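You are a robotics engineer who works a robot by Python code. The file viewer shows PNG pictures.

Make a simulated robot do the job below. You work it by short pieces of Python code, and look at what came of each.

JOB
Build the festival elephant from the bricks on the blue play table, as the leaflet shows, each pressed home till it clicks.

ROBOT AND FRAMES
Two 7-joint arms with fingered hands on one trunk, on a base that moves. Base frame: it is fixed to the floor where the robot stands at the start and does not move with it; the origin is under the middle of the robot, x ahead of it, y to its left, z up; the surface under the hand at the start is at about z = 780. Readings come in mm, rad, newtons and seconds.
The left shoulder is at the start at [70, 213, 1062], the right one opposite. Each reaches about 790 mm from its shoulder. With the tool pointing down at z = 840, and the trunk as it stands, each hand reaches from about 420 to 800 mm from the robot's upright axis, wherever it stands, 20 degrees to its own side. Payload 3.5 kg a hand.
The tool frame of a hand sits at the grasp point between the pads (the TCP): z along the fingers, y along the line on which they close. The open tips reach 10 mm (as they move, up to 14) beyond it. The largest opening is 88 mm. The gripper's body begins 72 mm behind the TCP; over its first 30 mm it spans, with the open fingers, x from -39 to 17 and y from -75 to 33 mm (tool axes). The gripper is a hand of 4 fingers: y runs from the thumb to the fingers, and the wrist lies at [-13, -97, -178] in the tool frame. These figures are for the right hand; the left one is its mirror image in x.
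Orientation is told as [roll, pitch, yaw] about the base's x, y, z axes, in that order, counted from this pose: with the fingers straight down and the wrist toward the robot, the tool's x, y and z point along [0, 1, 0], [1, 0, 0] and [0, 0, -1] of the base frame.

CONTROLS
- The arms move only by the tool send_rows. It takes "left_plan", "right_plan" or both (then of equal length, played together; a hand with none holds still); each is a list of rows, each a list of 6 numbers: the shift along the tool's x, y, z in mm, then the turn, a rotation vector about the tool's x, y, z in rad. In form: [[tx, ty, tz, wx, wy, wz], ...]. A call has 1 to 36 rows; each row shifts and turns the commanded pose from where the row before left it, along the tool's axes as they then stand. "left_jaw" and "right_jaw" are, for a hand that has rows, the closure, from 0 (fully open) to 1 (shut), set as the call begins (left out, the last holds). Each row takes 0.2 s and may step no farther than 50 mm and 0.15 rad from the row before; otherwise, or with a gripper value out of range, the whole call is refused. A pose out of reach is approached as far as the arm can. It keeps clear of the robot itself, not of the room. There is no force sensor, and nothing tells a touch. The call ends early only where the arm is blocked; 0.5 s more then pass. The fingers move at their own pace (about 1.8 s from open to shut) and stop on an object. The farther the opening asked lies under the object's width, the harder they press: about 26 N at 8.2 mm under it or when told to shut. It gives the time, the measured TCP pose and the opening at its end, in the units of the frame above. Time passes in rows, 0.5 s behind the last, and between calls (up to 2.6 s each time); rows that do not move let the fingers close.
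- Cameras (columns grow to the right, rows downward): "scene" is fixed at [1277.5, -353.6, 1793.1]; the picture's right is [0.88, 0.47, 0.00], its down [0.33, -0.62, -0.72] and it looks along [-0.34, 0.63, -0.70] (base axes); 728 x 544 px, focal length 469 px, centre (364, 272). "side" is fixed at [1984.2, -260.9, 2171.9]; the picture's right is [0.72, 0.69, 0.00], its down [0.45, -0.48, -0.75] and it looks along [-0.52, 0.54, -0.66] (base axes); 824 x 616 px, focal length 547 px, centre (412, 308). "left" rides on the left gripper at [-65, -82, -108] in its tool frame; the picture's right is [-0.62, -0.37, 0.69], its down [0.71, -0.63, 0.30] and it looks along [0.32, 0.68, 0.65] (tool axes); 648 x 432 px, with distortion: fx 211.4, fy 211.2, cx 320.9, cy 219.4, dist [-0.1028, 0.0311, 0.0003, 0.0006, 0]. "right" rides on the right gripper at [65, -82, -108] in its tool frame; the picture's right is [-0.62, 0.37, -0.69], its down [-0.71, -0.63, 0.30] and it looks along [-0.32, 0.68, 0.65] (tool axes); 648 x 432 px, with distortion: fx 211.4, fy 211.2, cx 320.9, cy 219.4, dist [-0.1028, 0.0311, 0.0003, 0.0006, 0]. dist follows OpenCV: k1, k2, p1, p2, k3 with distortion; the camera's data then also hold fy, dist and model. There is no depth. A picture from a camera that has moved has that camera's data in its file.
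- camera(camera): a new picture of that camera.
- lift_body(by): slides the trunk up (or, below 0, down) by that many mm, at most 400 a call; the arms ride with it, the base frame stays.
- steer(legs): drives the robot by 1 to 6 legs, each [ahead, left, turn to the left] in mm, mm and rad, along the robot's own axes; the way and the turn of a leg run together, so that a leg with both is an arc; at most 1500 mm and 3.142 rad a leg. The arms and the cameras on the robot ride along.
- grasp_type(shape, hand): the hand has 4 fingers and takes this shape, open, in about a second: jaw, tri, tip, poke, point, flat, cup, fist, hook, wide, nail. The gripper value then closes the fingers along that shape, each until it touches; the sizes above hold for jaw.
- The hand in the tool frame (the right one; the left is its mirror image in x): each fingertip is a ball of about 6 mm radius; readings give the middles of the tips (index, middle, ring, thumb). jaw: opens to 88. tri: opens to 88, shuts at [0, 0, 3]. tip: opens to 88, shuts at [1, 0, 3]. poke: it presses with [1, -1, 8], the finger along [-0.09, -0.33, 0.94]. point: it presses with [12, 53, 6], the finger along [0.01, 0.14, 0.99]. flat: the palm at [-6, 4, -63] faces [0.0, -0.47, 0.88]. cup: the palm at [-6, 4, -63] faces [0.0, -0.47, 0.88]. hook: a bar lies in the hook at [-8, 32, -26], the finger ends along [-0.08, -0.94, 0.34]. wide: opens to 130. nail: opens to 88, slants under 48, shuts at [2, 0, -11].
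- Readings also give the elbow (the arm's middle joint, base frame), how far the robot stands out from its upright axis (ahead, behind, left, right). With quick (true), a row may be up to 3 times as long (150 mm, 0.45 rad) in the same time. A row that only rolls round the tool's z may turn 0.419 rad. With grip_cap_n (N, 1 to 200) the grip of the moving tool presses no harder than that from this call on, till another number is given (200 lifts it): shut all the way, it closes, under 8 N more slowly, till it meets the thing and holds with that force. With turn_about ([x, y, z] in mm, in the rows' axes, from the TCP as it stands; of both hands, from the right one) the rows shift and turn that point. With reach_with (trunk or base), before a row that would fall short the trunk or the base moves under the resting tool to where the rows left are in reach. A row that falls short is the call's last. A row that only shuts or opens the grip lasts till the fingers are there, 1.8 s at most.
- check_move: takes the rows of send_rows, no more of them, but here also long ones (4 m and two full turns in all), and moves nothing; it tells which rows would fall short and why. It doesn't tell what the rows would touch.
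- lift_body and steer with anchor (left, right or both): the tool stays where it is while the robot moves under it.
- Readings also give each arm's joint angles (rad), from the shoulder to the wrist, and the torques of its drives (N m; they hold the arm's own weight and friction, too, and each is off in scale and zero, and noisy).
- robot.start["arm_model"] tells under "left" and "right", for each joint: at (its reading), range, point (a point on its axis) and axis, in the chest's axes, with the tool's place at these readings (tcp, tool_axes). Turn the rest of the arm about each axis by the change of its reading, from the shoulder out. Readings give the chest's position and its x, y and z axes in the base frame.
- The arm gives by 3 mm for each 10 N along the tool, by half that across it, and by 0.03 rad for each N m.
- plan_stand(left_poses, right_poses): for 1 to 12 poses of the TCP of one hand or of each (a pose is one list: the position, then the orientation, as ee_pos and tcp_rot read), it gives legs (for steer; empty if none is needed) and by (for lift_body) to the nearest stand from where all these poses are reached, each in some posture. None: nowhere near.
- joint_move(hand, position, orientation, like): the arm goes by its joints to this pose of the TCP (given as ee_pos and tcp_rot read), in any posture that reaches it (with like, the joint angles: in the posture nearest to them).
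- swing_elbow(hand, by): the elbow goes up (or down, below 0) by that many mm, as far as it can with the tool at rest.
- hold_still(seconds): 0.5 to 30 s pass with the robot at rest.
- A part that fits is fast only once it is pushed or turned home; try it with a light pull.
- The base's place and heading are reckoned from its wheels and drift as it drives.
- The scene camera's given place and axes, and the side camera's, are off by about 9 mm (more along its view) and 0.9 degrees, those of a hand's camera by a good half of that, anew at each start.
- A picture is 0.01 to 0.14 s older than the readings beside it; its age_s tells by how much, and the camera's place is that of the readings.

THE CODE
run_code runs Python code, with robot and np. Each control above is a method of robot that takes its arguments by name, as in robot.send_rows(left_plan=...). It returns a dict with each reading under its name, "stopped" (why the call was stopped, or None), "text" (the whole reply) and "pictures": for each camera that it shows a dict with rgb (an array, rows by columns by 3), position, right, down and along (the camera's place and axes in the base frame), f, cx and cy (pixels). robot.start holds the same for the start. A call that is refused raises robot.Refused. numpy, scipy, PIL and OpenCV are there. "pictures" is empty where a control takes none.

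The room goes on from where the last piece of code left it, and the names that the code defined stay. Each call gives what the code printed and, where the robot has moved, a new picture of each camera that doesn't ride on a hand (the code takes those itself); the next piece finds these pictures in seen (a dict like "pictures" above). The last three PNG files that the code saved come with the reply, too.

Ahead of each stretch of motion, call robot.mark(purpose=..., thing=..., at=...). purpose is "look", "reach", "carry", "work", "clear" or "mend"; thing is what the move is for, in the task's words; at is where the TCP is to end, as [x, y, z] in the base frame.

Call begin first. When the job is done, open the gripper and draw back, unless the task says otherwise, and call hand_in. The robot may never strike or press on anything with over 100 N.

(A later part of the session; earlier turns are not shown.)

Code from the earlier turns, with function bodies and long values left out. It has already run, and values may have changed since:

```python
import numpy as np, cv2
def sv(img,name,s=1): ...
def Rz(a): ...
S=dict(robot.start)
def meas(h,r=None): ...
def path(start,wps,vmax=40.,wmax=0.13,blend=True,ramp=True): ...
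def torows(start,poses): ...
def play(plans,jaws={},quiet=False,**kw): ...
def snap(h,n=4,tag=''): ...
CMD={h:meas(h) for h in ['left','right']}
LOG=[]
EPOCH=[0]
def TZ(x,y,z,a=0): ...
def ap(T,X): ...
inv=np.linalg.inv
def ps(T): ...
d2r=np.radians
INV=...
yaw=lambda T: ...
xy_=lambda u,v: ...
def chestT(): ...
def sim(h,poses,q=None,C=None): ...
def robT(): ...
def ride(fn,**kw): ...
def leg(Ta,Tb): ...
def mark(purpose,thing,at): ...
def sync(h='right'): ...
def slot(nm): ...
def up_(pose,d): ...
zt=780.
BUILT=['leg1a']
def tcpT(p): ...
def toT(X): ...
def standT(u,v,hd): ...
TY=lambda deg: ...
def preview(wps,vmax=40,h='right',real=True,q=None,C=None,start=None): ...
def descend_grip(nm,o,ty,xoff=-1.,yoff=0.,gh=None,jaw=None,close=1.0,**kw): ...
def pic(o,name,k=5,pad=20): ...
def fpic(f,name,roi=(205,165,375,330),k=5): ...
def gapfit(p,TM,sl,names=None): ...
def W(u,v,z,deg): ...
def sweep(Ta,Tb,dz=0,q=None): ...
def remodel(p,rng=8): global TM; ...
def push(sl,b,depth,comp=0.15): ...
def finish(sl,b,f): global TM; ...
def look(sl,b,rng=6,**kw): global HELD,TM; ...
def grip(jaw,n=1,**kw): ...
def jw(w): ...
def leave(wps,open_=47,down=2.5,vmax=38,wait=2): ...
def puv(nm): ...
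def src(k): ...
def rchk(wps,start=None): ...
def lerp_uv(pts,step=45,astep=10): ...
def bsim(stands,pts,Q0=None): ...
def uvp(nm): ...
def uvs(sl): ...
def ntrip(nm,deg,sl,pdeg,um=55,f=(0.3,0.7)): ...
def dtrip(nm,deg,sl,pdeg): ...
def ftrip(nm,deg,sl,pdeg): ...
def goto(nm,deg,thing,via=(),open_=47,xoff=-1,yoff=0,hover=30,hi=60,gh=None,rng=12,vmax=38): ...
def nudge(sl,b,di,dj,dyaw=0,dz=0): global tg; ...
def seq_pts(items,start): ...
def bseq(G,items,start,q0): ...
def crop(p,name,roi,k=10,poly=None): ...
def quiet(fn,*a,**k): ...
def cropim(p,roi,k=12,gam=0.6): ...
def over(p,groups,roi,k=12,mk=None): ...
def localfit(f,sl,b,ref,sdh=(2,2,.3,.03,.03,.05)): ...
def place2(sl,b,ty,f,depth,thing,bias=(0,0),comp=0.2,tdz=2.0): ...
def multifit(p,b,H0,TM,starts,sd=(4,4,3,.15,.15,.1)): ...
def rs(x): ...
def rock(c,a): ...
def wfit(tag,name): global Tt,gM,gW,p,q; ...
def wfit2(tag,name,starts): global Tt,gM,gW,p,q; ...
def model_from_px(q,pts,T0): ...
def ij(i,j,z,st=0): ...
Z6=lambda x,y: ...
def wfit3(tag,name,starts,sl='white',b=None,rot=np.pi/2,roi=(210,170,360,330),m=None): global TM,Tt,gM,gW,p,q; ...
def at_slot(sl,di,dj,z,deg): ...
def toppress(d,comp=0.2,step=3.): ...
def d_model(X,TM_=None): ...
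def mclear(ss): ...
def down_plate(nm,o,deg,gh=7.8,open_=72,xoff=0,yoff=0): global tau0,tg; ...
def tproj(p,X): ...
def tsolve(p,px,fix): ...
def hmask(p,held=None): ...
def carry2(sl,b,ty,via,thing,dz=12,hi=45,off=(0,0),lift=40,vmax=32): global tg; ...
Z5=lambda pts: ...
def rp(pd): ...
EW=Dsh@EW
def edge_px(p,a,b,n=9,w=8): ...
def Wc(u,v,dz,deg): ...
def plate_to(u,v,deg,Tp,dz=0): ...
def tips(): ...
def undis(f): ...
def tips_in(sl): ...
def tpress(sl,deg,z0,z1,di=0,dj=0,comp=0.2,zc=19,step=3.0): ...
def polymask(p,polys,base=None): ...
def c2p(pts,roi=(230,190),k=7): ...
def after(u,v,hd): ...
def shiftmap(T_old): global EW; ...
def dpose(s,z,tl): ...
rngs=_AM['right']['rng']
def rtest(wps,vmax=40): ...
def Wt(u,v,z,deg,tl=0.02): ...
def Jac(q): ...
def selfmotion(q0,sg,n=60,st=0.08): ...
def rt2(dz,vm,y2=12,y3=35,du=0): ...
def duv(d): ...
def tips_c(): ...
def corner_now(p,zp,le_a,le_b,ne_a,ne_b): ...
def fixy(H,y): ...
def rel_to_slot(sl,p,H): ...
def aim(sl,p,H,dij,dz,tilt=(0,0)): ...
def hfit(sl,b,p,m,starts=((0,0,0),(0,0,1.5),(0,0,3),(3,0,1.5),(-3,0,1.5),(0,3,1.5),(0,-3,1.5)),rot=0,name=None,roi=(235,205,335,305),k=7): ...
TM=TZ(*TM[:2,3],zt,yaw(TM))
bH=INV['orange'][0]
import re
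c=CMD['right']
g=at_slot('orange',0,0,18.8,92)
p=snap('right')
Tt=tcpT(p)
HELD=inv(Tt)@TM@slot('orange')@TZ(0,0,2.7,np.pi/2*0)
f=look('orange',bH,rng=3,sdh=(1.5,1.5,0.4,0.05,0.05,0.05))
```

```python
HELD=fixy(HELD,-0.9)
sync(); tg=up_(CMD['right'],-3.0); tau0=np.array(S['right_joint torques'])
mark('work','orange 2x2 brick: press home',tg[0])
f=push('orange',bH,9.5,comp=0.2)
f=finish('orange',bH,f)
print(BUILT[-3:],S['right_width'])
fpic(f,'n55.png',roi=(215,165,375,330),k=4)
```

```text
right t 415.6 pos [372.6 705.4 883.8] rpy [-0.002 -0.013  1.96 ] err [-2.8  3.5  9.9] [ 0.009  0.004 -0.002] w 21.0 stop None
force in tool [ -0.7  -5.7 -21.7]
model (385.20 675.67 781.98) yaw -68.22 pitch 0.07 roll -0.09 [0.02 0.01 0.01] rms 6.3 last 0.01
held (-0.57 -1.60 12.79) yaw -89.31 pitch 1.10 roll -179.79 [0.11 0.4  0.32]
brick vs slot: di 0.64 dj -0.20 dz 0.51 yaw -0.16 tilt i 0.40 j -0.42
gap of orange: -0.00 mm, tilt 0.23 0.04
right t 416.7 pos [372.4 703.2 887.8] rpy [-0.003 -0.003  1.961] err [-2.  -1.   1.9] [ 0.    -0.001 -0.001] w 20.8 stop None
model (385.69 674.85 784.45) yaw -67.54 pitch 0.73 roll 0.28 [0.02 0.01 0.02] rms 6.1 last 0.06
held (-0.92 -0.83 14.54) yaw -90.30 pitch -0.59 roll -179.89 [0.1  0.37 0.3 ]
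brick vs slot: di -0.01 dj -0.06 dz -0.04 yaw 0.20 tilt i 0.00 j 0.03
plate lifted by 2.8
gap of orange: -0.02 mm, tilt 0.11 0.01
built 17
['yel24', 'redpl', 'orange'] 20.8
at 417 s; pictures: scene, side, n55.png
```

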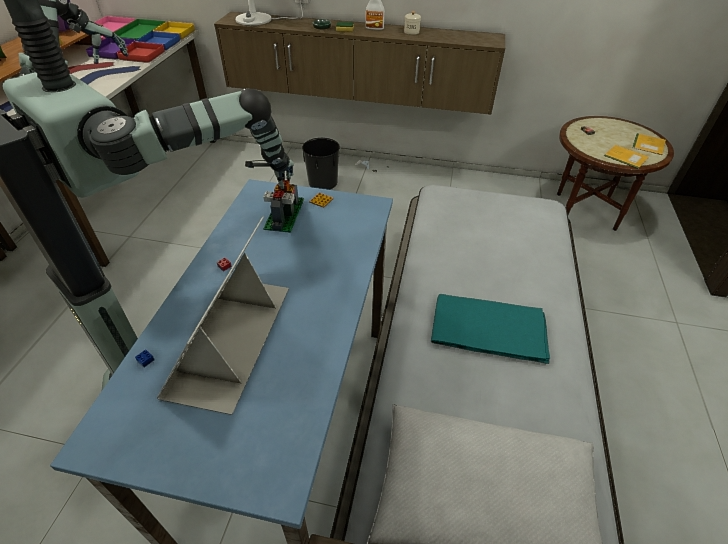

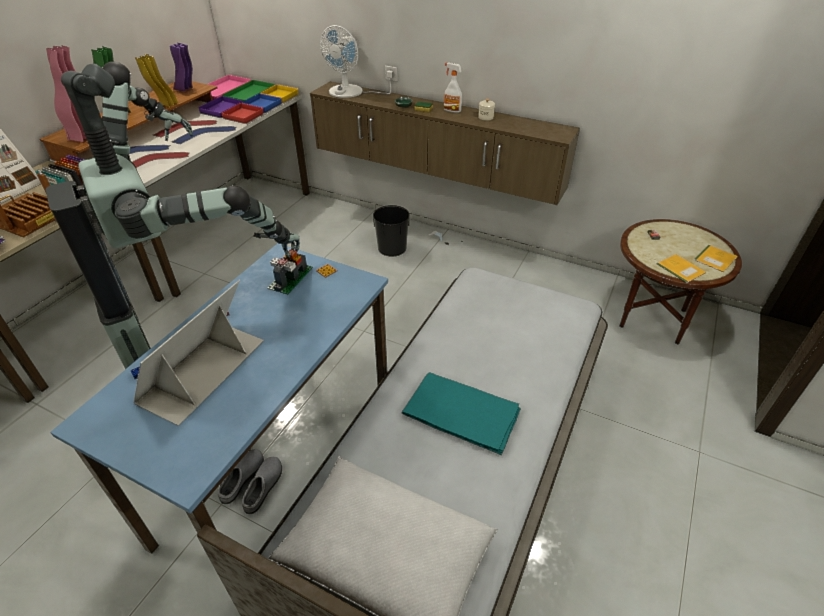

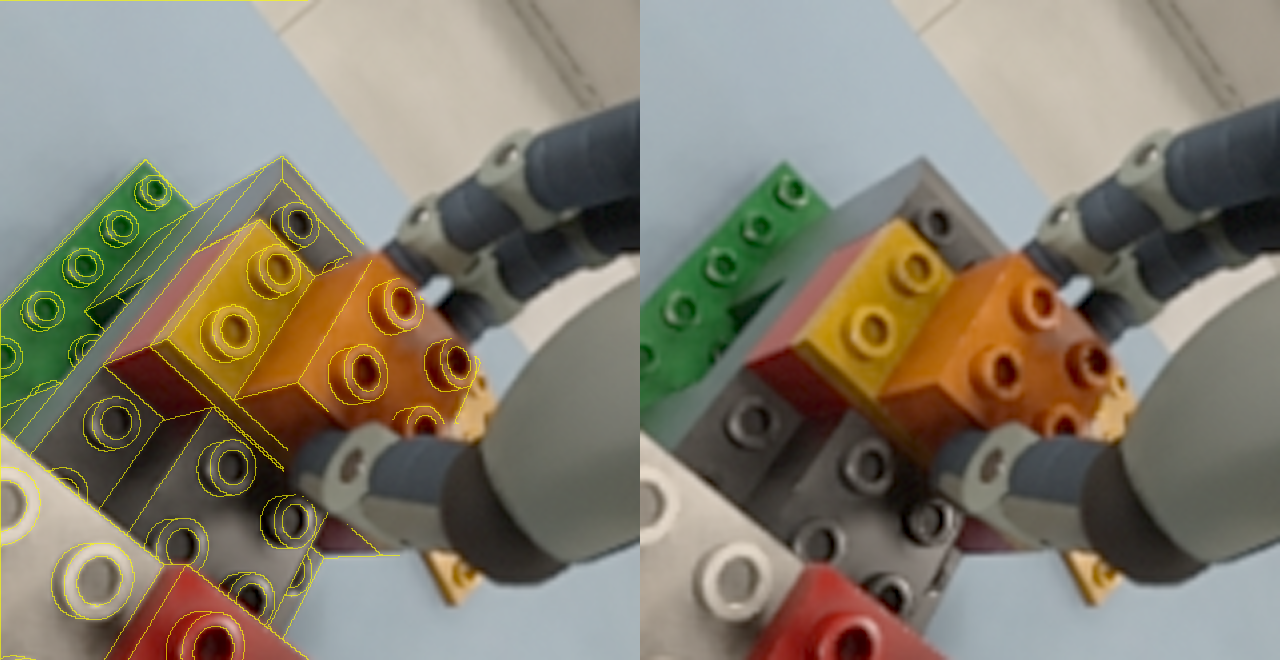

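```python
Tn=TZ(*ap(EW,np.r_[xy_(148,926),0])[:2],zt,TY(-76))
Dm=Tn@inv(TM); print(ps(TM),ps(Tn))
c=CMD['right']
def mv(t,dz):
    cen=TM[:3,3]+(Tn[:3,3]-TM[:3,3])*t; Rr=Rz(yaw(Dm)*t)
    return (cen+Rr@(c[0]-TM[:3,3])+[0,0,dz],Rr@c[1])
P=[mv(0.0,2),mv(0.08,2.5),mv(0.25,2.5),mv(0.5,2.5),mv(0.75,2.5),mv(0.92,2.5),mv(1,1.5),mv(1,-1),mv(1,-3.2)]
print(robot.check_move(right_plan=torows(c,P))['text'].split('\n')[0])
mark('mend','model: back to its place',P[-1][0])
play({'right':P})
TM=Tn.copy()
f=look('orange',bH,rng=5,sdh=(2,2,2,0.05,0.05,0.05),sdm=(5,5,5,0.02,0.02,0.1))
print(toT(TM[:3,3]),np.degrees(yaw(TM)-TY(0)))
gapfit(f['p'],TM,'orange')
fpic(f,'n56.png',roi=(195,165,375,350),k=4)
```

```text
(385.69 674.85 780.00) yaw -67.54 pitch 0.00 roll 0.00 (334.63 646.78 780.00) yaw -56.78 pitch 0.00 roll 0.00
every row is in reach
right t 418.9 pos [316.3 674.8 884.8] rpy [-2.000e-03 -5.000e-03  2.144e+00] err [-1.8  1.3  2.1] [ 0.002  0.001 -0.006] w 21.5 stop None
model (334.82 648.12 781.91) yaw -56.91 pitch 0.00 roll -0.13 [0.02 0.01 0.01] rms 6.2 last 1.13
held (-1.17 -0.83 14.64) yaw -89.55 pitch -1.51 roll 179.66 [1.03 1.56 1.52]
brick vs slot: di -0.11 dj 0.04 dz -0.21 yaw -0.69 tilt i -0.07 j 1.80
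[148.61374852 927.20177527 781.90785496] -76.12984344948089
gap of orange: -0.33 mm, tilt -0.25 -0.48
at 419 s; pictures: scene, side, n56.png
```

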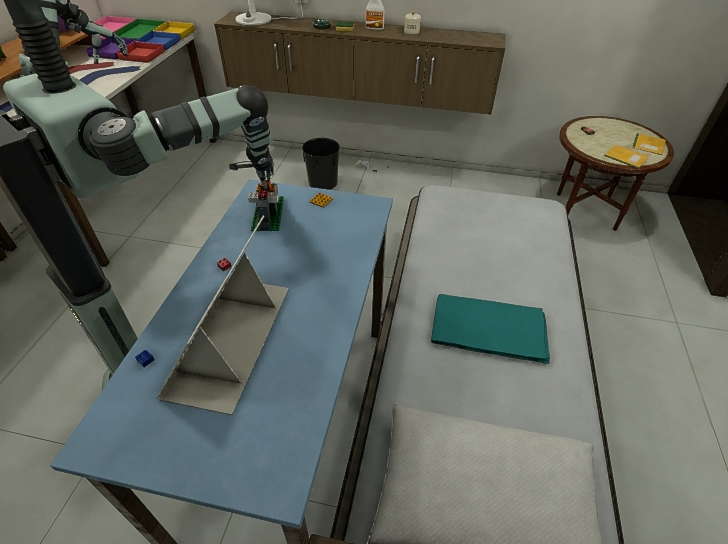

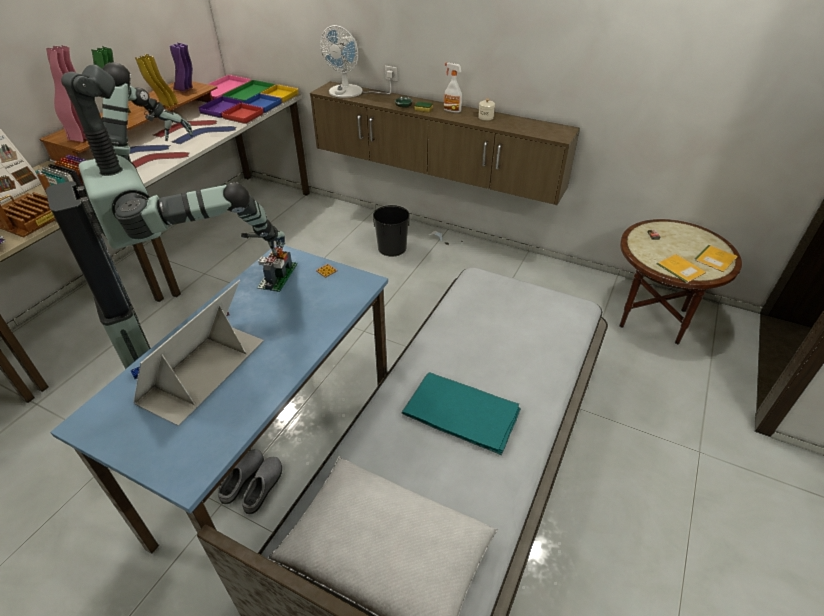

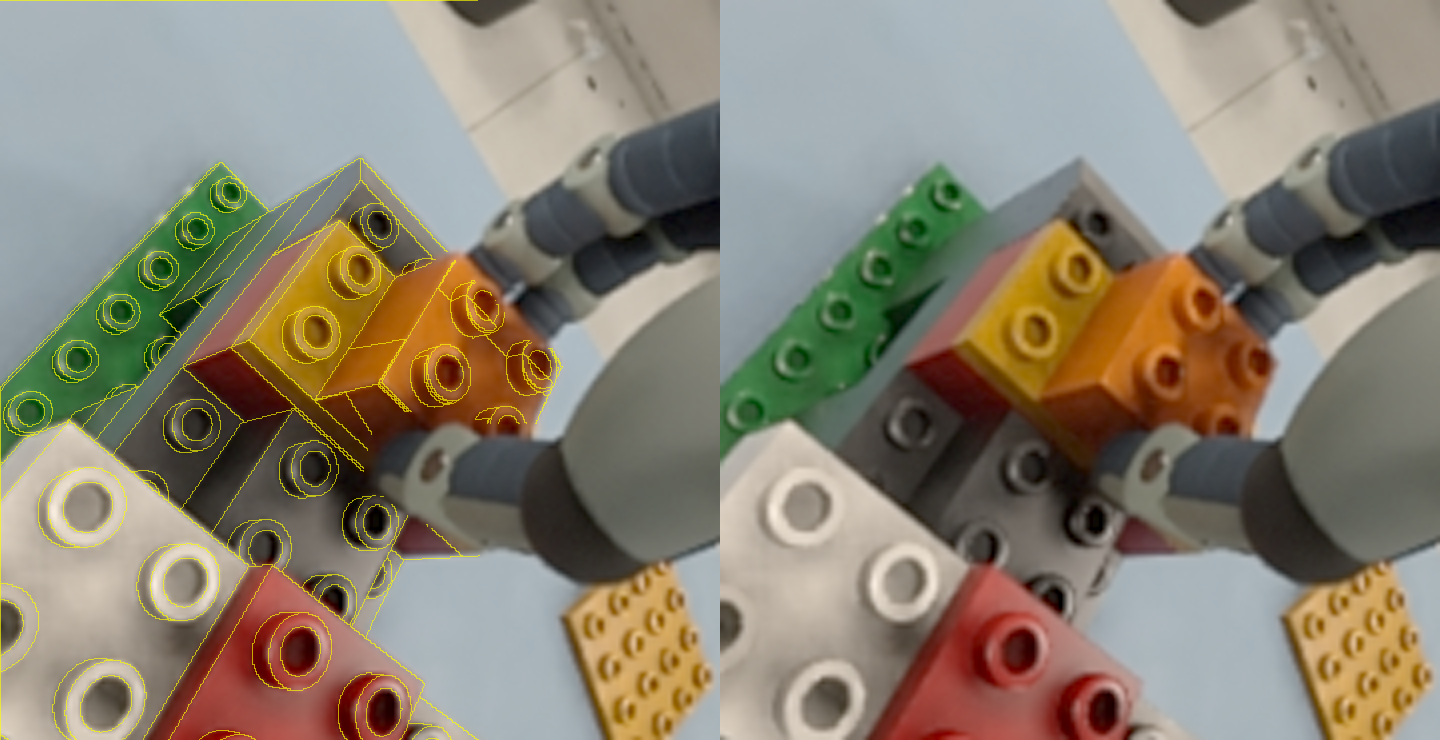

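```python
p=f['p']
D=hfit('redpl',INV['redpl'][0],p,hmask(p),starts=((0,0,0),(0,0,1.5)),name='n57.png',roi=(190,270,330,400),k=5)
TM=TZ(*TM[:2,3],zt,yaw(TM))
bl=uvp('blue'); r2=uvp('red22'); y4=uvp('yel44'); print(bl,r2,y4)
b_,zb=uvs('blue'); _,zy=uvs('yel44'); _,zr=uvs('red22'); print(b_,zb,zy,zr)
G=np.array([(u,v,d2r(h),z) for u in (-500,-460,-420,-380,-340) for v in range(600,901,50) for h in range(20,71,10) for z in (1150,1210,1270)],float)
G=G[np.hypot(G[:,0]-45,G[:,1]-1065)>330]
def blue_trip(pk,pl): return [(*bl,850,pk),(*bl,796,pk),(*bl,850,pk),(30,640,900,(pk+pl)/2),(*b_,zb+40,pl),(*b_,zb,pl)]
def y_trip(pk,pl): return [(*y4,850,pk),(*y4,789,pk),(260,1078,789,pk*0.3),(100,1080,789,15),(22,1098,787,48),(60,1060,850,48),(*b_,zy+30,pl),(*b_,zy-8,pl)]
def r_trip(pk,pl): return [(*r2,850,pk),(*r2,796,pk),(*r2,850,pk),(*b_,zr+40,pl),(*b_,zr,pl)]
R_={}
for nm,pts in dict(b63=blue_trip(63,104),b63_14=blue_trip(63,14),bm27=blue_trip(-27,14),y14=y_trip(-18,14),y104=y_trip(-18,104),r57=r_trip(57,104),r57_14=r_trip(57,14),rm33=r_trip(-33,14)).items():
    sc,inf,Q=bsim(G,pts); R_[nm]=sc
    i=np.argmax(sc); print(nm,G[i,:2],round(np.degrees(G[i,2])),G[i,3],sc[i].round(2),(sc>0.25).sum())
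Bb=np.max([R_['b63'],R_['b63_14'],R_['bm27']],0); Yy=np.maximum(R_['y14'],R_['y104']); Rr=np.max([R_['r57'],R_['r57_14'],R_['rm33']],0)
for nm,sc in (('all',np.min([Bb,Yy,Rr],0)),('y+r',np.minimum(Yy,Rr))):
    print(nm)
    for i in np.argsort(-sc)[:8]: print('  ',G[i,:2],round(np.degrees(G[i,2])),G[i,3],{k:round(float(v[i]),2) for k,v in R_.items()})
```

```text
(0, 0, 0) -> [-0.08  0.23 -0.26] [0.12 0.42 0.24] rms 8.04 last 0.01
(0, 0, 1.5) -> [-0.08  0.23 -0.25] [0.13 0.4  0.25] rms 8.05 last 0.01
[ 55.09990507 271.14900382] [104.44157613 647.1796194 ] [ 310.63562898 1042.84452551]
[141.0385208  957.88036593] 902.42 921.38 927.7
b63 [-420.  700.] 40 1270.0 0.52 46
b63_14 [-500.  600.] 60 1270.0 0.39 12
bm27 [-460.  850.] 20 1270.0 0.51 52
y14 [-460.  900.] 70 1270.0 0.43 53
y104 [-380.  850.] 60 1270.0 0.49 63
r57 [-500.  800.] 50 1270.0 0.48 410
r57_14 [-460.  900.] 30 1210.0 0.48 330
rm33 [-340.  750.] 40 1270.0 -0.05 0
all
   [-340.  850.] 30 1150.0 {'b63': 0.12, 'b63_14': -1.07, 'bm27': -1.11, 'y14': 0.14, 'y104': 0.14, 'r57': 0.32, 'r57_14': -1.02, 'rm33': -1.04}
   [-500.  850.] 60 1150.0 {'b63': -1.15, 'b63_14': -1.15, 'bm27': -0.17, 'y14': -0.04, 'y104': -0.04, 'r57': 0.11, 'r57_14': 0.11, 'rm33': -0.05}
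   [-340.  800.] 40 1210.0 {'b63': -1.0, 'b63_14': -1.21, 'bm27': -1.19, 'y14': -0.17, 'y104': -0.17, 'r57': 0.32, 'r57_14': -1.02, 'rm33': -1.02}
   [-460.  850.] 60 1210.0 {'b63': -1.14, 'b63_14': -1.14, 'bm27': -1.01, 'y14': 0.23, 'y104': 0.23, 'r57': 0.23, 'r57_14': 0.16, 'rm33': -0.05}
   [-380.  750.] 60 1210.0 {'b63': -1.01, 'b63_14': -1.13, 'bm27': -1.09, 'y14': 0.17, 'y104': 0.17, 'r57': 0.21, 'r57_14': -1.01, 'rm33': -1.02}
   [-420.  850.] 50 1270.0 {'b63': -1.12, 'b63_14': -1.12, 'bm27': -1.0, 'y14': -1.01, 'y104': -1.01, 'r57': 0.48, 'r57_14': 0.39, 'rm33': -0.05}
   [-460.  900.] 50 1210.0 {'b63': -1.18, 'b63_14': -1.24, 'bm27': -1.01, 'y14': 0.13, 'y104': 0.13, 'r57': 0.33, 'r57_14': 0.33, 'rm33': -0.05}
   [-420.  850.] 60 1270.0 {'b63': -1.14, 'b63_14': -1.13, 'bm27': -1.01, 'y14': 0.25, 'y104': 0.1, 'r57': 0.36, 'r57_14': 0.19, 'rm33': -0.05}
y+r
   [-380.  900.] 40 1210.0 {'b63': -1.08, 'b63_14': -1.13, 'bm27': -1.05, 'y14': 0.33, 'y104': 0.45, 'r57': 0.45, 'r57_14': 0.16, 'rm33': -1.01}
   [-380.  900.] 50 1270.0 {'b63': -1.15, 'b63_14': -1.15, 'bm27': -1.05, 'y14': 0.29, 'y104': 0.46, 'r57': 0.42, 'r57_14': 0.18, 'rm33': -0.05}
   [-340.  850.] 50 1270.0 {'b63': -1.09, 'b63_14': -1.13, 'bm27': -1.11, 'y14': 0.26, 'y104': 0.44, 'r57': 0.41, 'r57_14': -1.01, 'rm33': -1.01}
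   [-340.  900.] 40 1270.0 {'b63': -1.12, 'b63_14': -1.12, 'bm27': -1.05, 'y14': 0.3, 'y104': 0.38, 'r57': 0.48, 'r57_14': -1.0, 'rm33': -1.01}
   [-420.  900.] 40 1150.0 {'b63': -1.1, 'b63_14': -1.13, 'bm27': -1.04, 'y14': 0.35, 'y104': 0.38, 'r57': 0.41, 'r57_14': 0.19, 'rm33': -0.05}
   [-340.  800.] 60 1270.0 {'b63': -1.15, 'b63_14': -1.18, 'bm27': -1.12, 'y14': 0.27, 'y104': 0.45, 'r57': 0.37, 'r57_14': -1.02, 'rm33': -1.02}
   [-340.  750.] 70 1270.0 {'b63': -1.15, 'b63_14': -1.15, 'bm27': -1.08, 'y14': 0.3, 'y104': 0.41, 'r57': 0.36, 'r57_14': -1.02, 'rm33': -1.02}
   [-380.  850.] 40 1150.0 {'b63': -1.03, 'b63_14': -1.06, 'bm27': -1.09, 'y14': 0.36, 'y104': 0.36, 'r57': 0.44, 'r57_14': -1.01, 'rm33': -1.03}
at 419 s; pictures: n57.png
```

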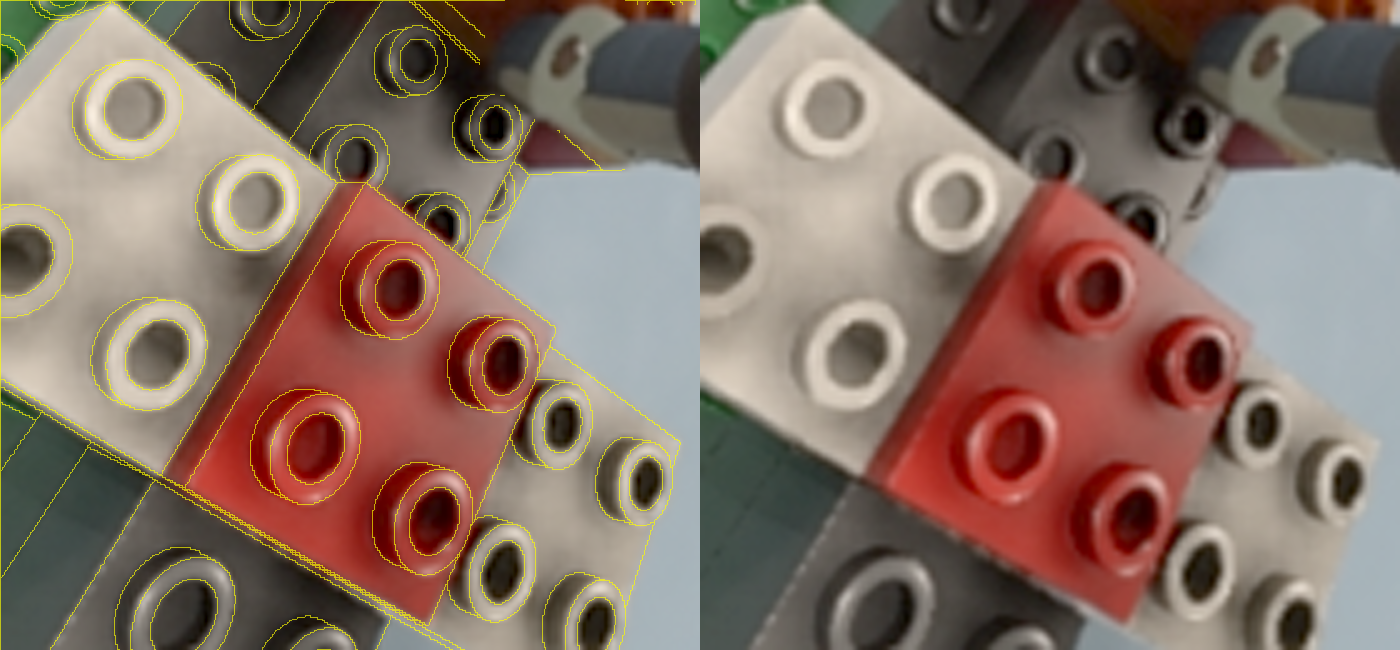

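```python
c=CMD['right']
w1=up_(c,40); w2=W(135,930,965,100)
mark('clear','orange 2x2 brick',w2[0])
leave([w1,w2],open_=43,down=0,vmax=28,wait=3)
p=snap('right'); om=remodel(p,rng=5); print(toT(TM[:3,3])); gapfit(p,TM,'orange')
sweep(robT(),standT(-420,700,d2r(40)))
mark('reach','blue 2x2 brick',W(*bl,796,63)[0])
r=ride(robot.steer,legs=[leg(robT(),standT(-420,700,d2r(40)))]); EPOCH[0]+=1; sync()
print(r['stopped'], toT(robT()[:3,3]), np.degrees(yaw(robT())-TY(0)), toT(meas('right')[0]), S['right_joint angles'], S['chest position'])
p=snap('right'); sv(p['rgb'],'n58.png',2)
```

```text
right t 422.2 pos [319.  647.1 967.7] rpy [ 3.000e-03 -2.000e-03  2.076e+00] err [-2.   0.8  2.7] [ 0.     0.004 -0.005] w 43.2 stop None
model (334.22 647.87 783.01) yaw -56.76 pitch 0.13 roll -0.09 rms 6.4
[147.96509104 927.16402405 780.        ]
gap of orange: 0.42 mm, tilt 0.01 0.16
sweep (leaflet, column u, leg) [(230, -96, 574), (242, -143, 573), (257, -189, 574), (275, -234, 576), (297, -277, 580), (320, -320, 585), (345, -360, 591)] legs [-33.8  288.94  -0.32]
None [-413.15944231  701.30269009    0.        ] 39.625997972726275 [  4.10907173 972.36526072 967.3       ] [1.986, 0.405, 0.672, 1.906, 0.258, 0.25, -0.941] [-123.8, 253.7, 1269.4]
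at 425 s; pictures: scene, side, n58.png
```

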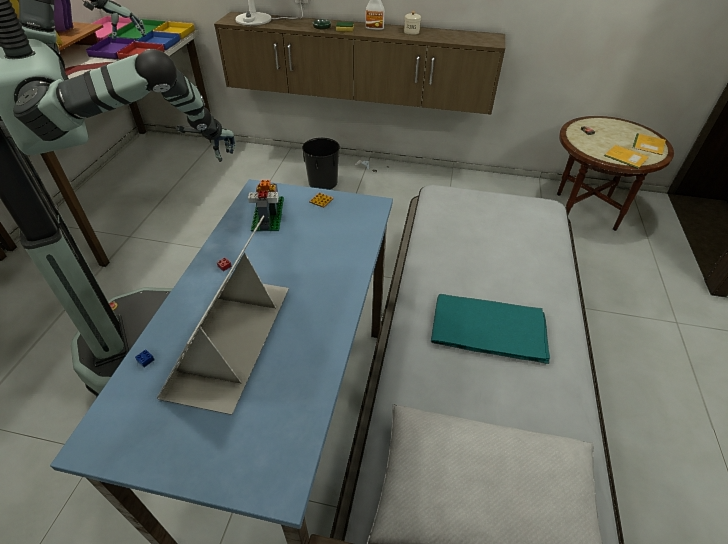

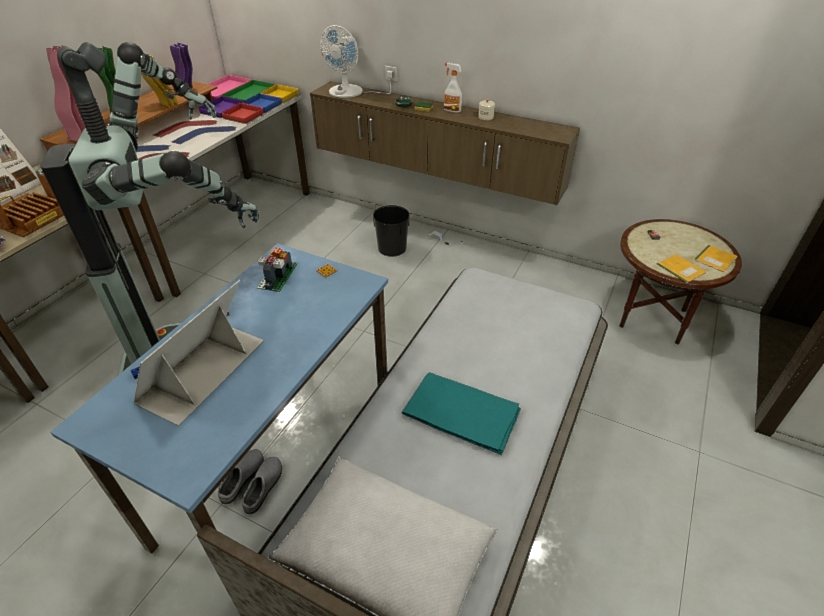

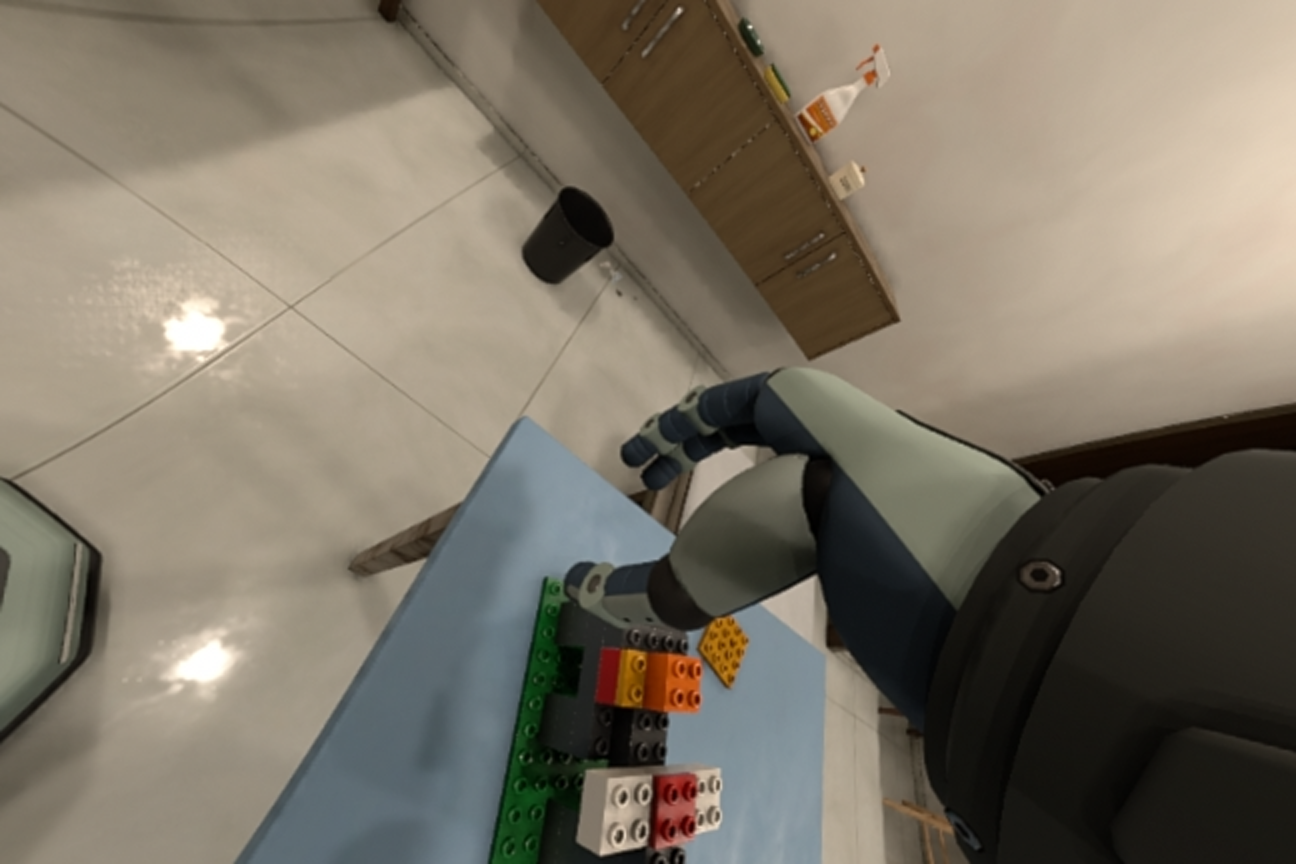

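```python
T_old=TM.copy(); om=remodel(p,rng=14); print(toT(T_old[:3,3]),toT(TM[:3,3]),np.degrees(yaw(TM)-yaw(T_old)))
pic(om,'n59_m.png',k=4)
shiftmap(T_old)
gapfit(p,TM,'orange')
bl=uvp('blue'); b_,zb=uvs('blue')
wo=[W(10,640,920,72),W(35,340,870,63),W(*bl,856,63),W(*bl,796,63)]
wb=[W(*bl,850,63),W(25,400,880,68),W(30,640,920,85),W(*b_,zb+40,104),W(*b_,zb,104)]
ss=preview(wo); print([int(s['leaf']) for s in ss])
P=path(CMD['right'],wo,50,ramp=False)+path(wo[-1],wb,50,ramp=False)
print(len(P),robot.check_move(right_plan=torows(CMD['right'],P[:36]))['text'].split('\n')[0][:200])
ss=sim('right',P)
for s_ in ss[::3]: print(s_['q'].round(2),int(s_['e']),int(s_['leaf']),int(s_['self']))
```

```text
model (337.14 643.46 782.72) yaw -56.94 pitch 0.03 roll -0.19 rms 7.0
[147.96509104 927.16402405 780.        ] [149.27502795 922.04434141 780.        ] -0.18155189692881368
gap of orange: 1.94 mm, tilt -1.25 -0.33
rows 21 e 0 leaf 36 self 94 q [ 2.57  2.07 -0.84  0.32 -0.96 -1.09 -1.47] q4max 2.37 worst leaf (36, 1) lowest arm z 934
every row is in reach
[337, 318, 295, 270, 246, 220, 199, 173, 151, 135, 127, 121, 114, 108, 102, 95, 88, 76, 60, 39, 35]
32 every row is in reach
[ 2.01  0.53  0.6   2.04  0.22  0.33 -1.01] 0 323 102
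[ 2.15  1.02  0.27  2.32  0.1   0.42 -1.44] 0 234 136
[ 2.79  1.16 -0.81  2.35 -0.28  0.19 -1.88] 0 148 165
[ 2.81  1.15 -1.32  2.06 -0.7  -0.16 -1.95] 0 115 166
[ 2.84  1.39 -1.67  1.49 -1.08 -0.4  -1.67] 0 92 173
[ 2.57  2.07 -0.85  0.32 -0.97 -1.09 -1.46] 0 36 150
[ 2.74  1.38 -1.57  1.5  -1.07 -0.41 -1.71] 0 93 173
[ 2.72  1.12 -1.2   2.03 -0.66 -0.24 -1.99] 0 114 165
[ 2.63  1.1  -0.56  2.2  -0.19 -0.05 -1.91] 0 142 161
[ 2.1   0.91  0.27  1.92  0.02 -0.12 -1.66] 0 171 141
[ 1.84  0.52  0.53  1.37  0.   -0.43 -1.48] 0 231 104
at 425 s; pictures: scene, side, n59_m.png
```

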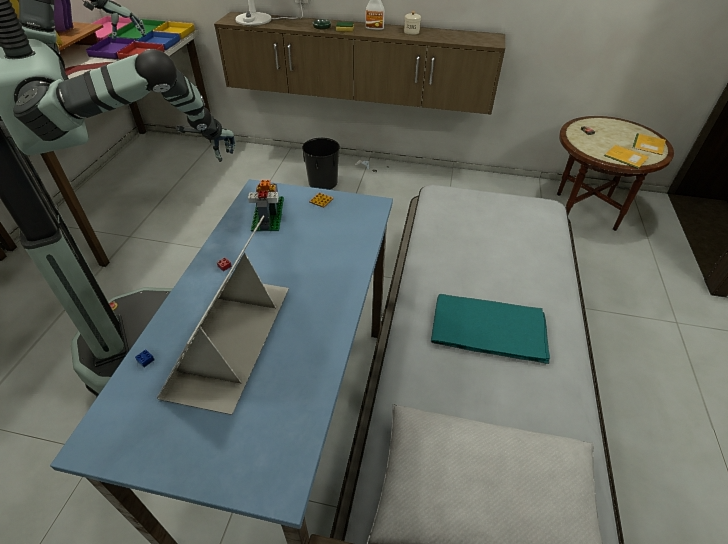

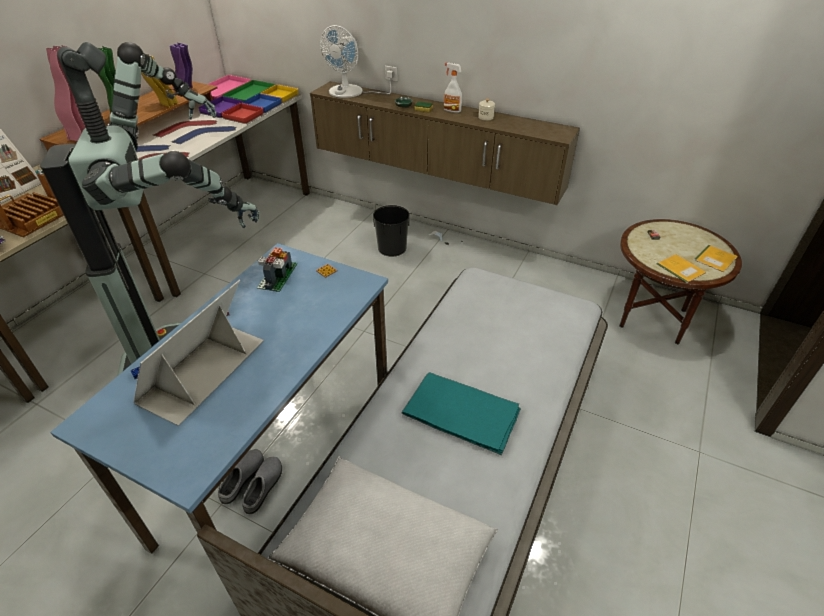

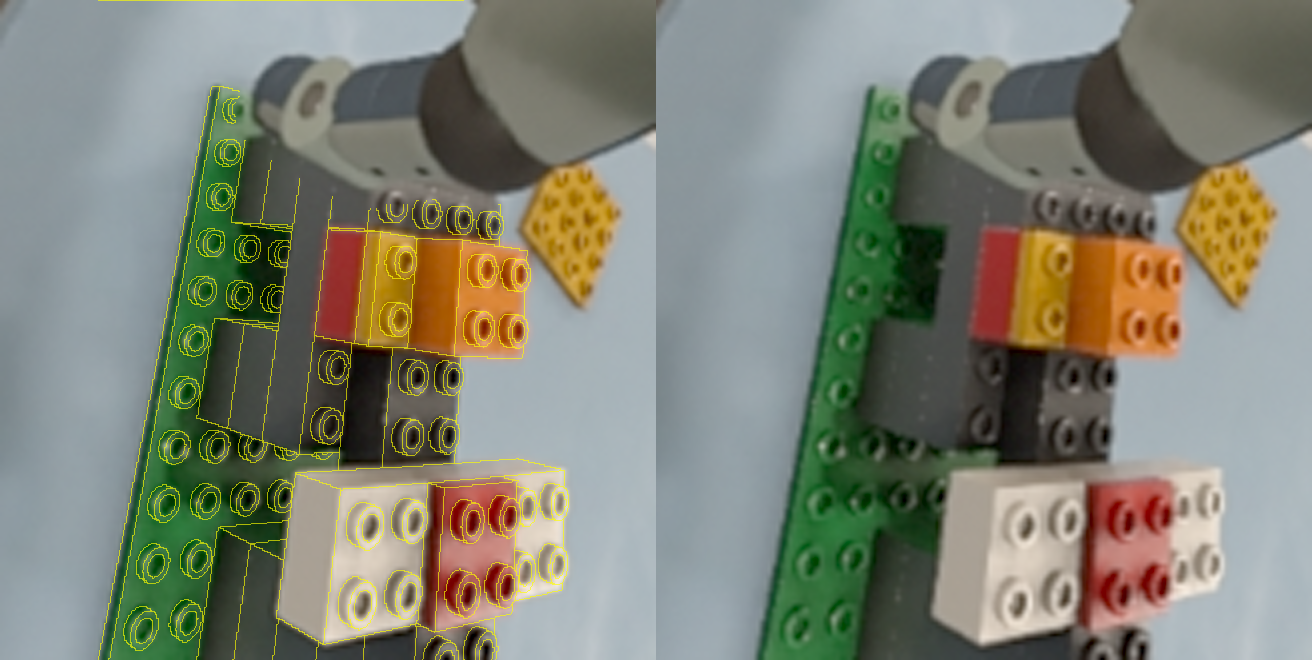

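```python
TMk=TM.copy(); TM=om['G']['T']
D=hfit('orange',INV['orange'][0],p,hmask(p),starts=((0,0,0),(0,0,2)))
TM=TMk
def trip_test(wo,wb,C=None):
    P=path(CMD['right'],wo,50,ramp=False); n1=len(P); P=P+path(wo[-1],wb,50,ramp=False)
    t=robot.check_move(right_plan=torows(CMD['right'],P[:36]))['text'].split('\n')[0][:120]
    ss=sim('right',P,C=C); Qs=np.array([s['q'] for s in ss]); mg=np.minimum(Qs-rngs[:,0],rngs[:,1]-Qs)
    print(len(P),t,'| e',int(max(s['e'] for s in ss)),'leaf',int(min(s['leaf'] for s in ss)),'self',int(min(s['self'] for s in ss)),'mg',mg.min(0).round(2),'\n   pick',Qs[n1-1].round(2),'place',Qs[-1].round(2))
trip_test([W(30,640,900,35),W(35,340,870,-20),W(*bl,856,-27),W(*bl,796,-27)],[W(*bl,850,-27),W(25,400,870,-20),W(50,640,890,-5),W(*b_,zb+40,14),W(*b_,zb,14)])
trip_test([W(30,640,900,72),W(35,340,870,63),W(*bl,856,63),W(*bl,796,63)],[W(*bl,850,63),W(25,400,880,68),W(40,640,900,85),W(*b_,zb+40,104),W(*b_,zb,104)])
for dz in (-40,-80):
    C=TZ(0,0,dz,0)@chestT()
    trip_test([W(40,640,870,72),W(35,340,860,63),W(*bl,856,63),W(*bl,796,63)],[W(*bl,850,63),W(25,400,860,68),W(45,640,870,85),W(*b_,zb+40,104),W(*b_,zb,104)],C)
```

```text
(0, 0, 0) -> [-0.03 -0.05 -0.11] [-0.2  -0.12 -0.06] rms 7.69 last 0.01
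(0, 0, 2) -> [-0.04 -0.05 -0.11] [-0.19 -0.1  -0.05] rms 7.70 last 0.01
33 every row is in reach | e 229 leaf 38 self 100 mg [0.03 0.03 1.23 0.06 0.03 0.58 0.8 ] 
   pick [ 2.53  1.51 -1.22  1.57 -0.53  0.55 -0.44] place [ 2.94  2.54 -0.3   2.14 -0.12  1.09 -2.2 ]
32 every row is in reach | e 0 leaf 36 self 98 mg [0.19 0.49 0.83 0.22 0.03 0.92 1.  ] 
   pick [ 2.57  2.07 -0.85  0.32 -0.97 -1.09 -1.47] place [ 1.66  0.46  0.64  1.16  0.04 -0.48 -1.55]
32 every row is in reach | e 0 leaf 35 self 69 mg [0.03 0.54 0.68 0.21 0.03 1.17 1.09] 
   pick [ 2.36  1.91 -0.93  0.52 -1.21 -0.84 -1.27] place [ 1.84  0.14 -0.12  1.16 -0.74 -0.35 -0.9 ]
32 every row is in reach | e 13 leaf 35 self 87 mg [0.03 0.75 0.56 0.14 0.03 1.41 1.09] 
   pick [ 2.23  1.77 -1.1   0.61 -1.43 -0.59 -1.12] place [ 1.96  0.35  0.25  1.31 -0.3  -0.5  -1.2 ]
at 425 s; pictures: scene, side
```

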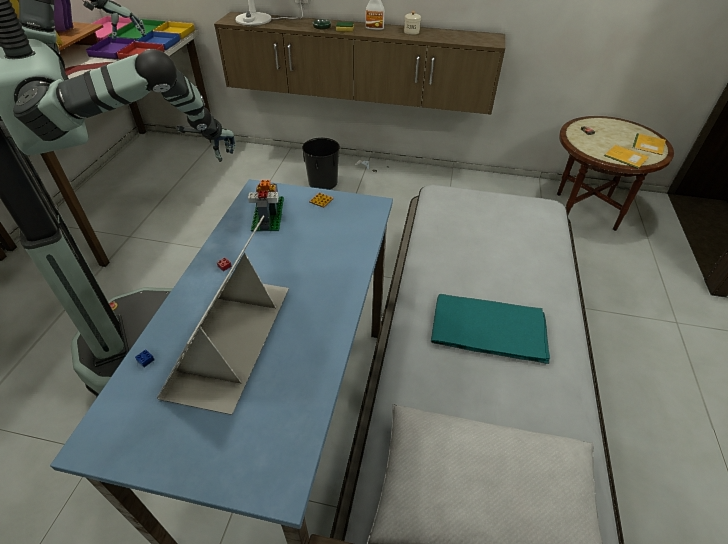

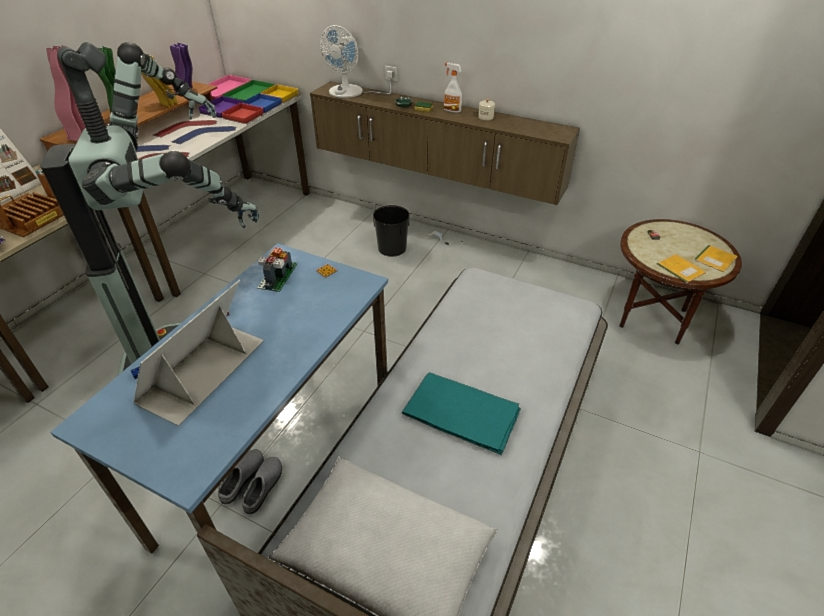

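```python
via=[W(45,800,925,55),W(60,620,872,22),W(48,400,865,-15)]
trip_test(via+[W(*bl,856,-27),W(*bl,796,-27)],[W(*bl,860,-27),W(45,420,880,-18),W(65,640,890,-5),W(*b_,zb+40,14),W(*b_,zb,14)])
ss=preview(via+[W(*bl,856,-27)],real=False); print(mclear(ss))
o=goto('blue',-27,'blue 2x2 brick',via=via,open_=47,xoff=0,hover=32,hi=60,rng=20)
if o is not None:
    pic(o,'n60.png',k=6); print(toT(o['T'][:3,3]), np.degrees(yaw(o['T'])-TY(0)))
```

```text
33 every row is in reach | e 0 leaf 38 self 75 mg [0.57 0.65 1.37 0.16 0.27 0.91 1.72] 
   pick [ 2.36  1.51 -1.08  1.57 -0.54  0.55 -0.43] place [1.66 0.25 0.87 1.38 0.94 0.44 0.05]
rows 20 e 0 leaf 68 self 94 q [ 2.34  1.3  -1.24  1.74 -0.68  0.58 -0.34] q4max 2.31 worst leaf (69, 0) lowest arm z 994
[102, 90, 67, 58, 61, 80, 101, 124, 155, 191, 232, 274, 314, 343, 365, 389, 417, 446, 477, 486]
rows 20 e 0 leaf 54 self 94 q [ 2.36  1.39 -1.17  1.67 -0.61  0.57 -0.37] q4max 2.31 worst leaf (54, 0) lowest arm z 966
every row is in reach
right t 429.6 pos [468.9  -7.8 827.6] rpy [ 0.001  0.001 -0.141] err [ 3.5 -1.2 -0.4] [ 0.001  0.001 -0.001] w 46.0 stop None
[2.302, 1.379, -1.124, 1.669, -0.607, 0.574, -0.351]
230 blue (467.15 -9.08 779.66) yaw -8.03 pitch -0.71 roll -0.10 rms 3.0 last 0.01
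  in tool (-1.57 -1.51 47.94) yaw 89.95 pitch 0.77 roll 179.84
[ 55.94530467 268.18626207 779.65528577] -27.24447187205665
at 430 s; pictures: scene, side, n60.png
```

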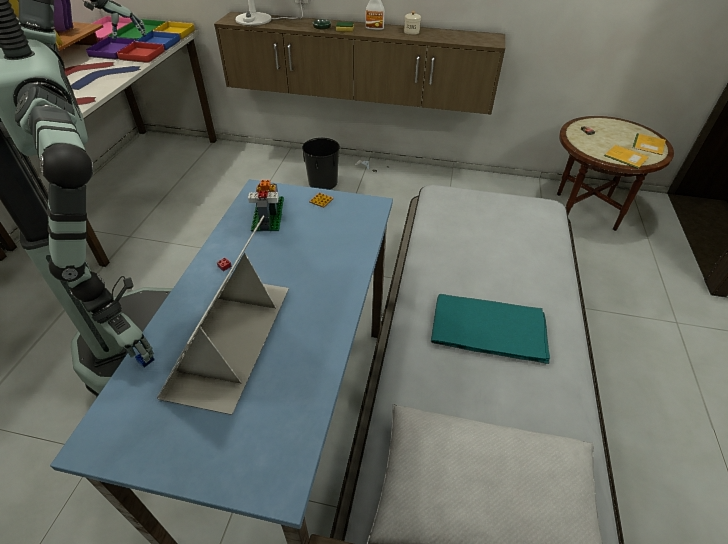

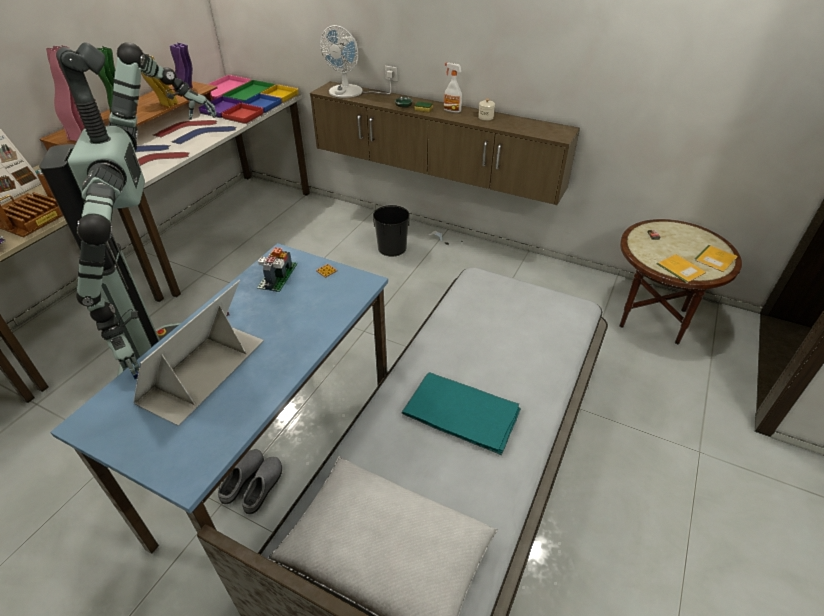

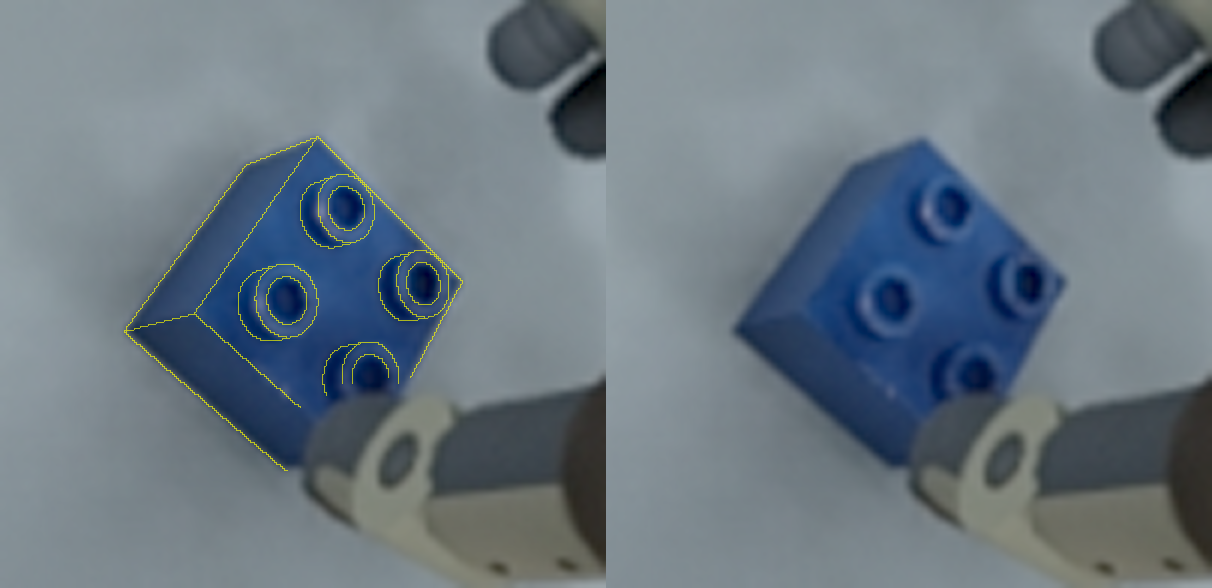

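```python
HELD,oh=descend_grip('blue',o,TY(-27),xoff=0,yoff=0,gh=16,jaw=jw(47),close=1.0,n=2)
pic(oh,'n61.png',k=6); print(S['right_joint angles'],S['right_width'])
a=toT(CMD['right'][0])[:2]
print(rtest([W(*a,860,-27),W(45,420,880,-18),W(65,640,892,-5),W(115,850,945,10),W(*b_,zb+40,14),W(*b_,zb,14)],36))
```

```text
right t 431.6 pos [465.7  -7.1 794.6] rpy [ 0.001  0.001 -0.141] err [-1.4  2.  -1.1] [ 0.001  0.001 -0.001] w 46.0 stop None
231 blue (465.90 -7.70 778.62) yaw -7.96 pitch -0.48 roll -0.12 rms 3.3 last 0.01
  in tool (-0.59 0.29 15.98) yaw 89.88 pitch 0.54 roll 179.82
right t 433.1 pos [465.6  -7.2 794.5] rpy [ 0.001  0.001 -0.141] err [-1.5  1.9 -1.2] [ 0.001  0.001 -0.001] w 23.8 stop None
[[7.2, 16.9, 3.3], [-8.3, 16.9, 2.7], [-20.4, -6.1, -49.2], [0.2, -21.0, 1.8]]
held (-0.55 0.32 15.56) yaw 91.47 pitch -0.28 roll 179.42 rms 3.6 [0.13 0.1  0.16]
[2.325, 1.501, -1.044, 1.574, -0.536, 0.555, -0.415] 23.8
('every row is in reach', 'sim e 0 self 73', [1.68, 0.23, 0.83, 1.38, 0.93, 0.42, 0.08])
at 433 s; pictures: scene, side, n61.png
```

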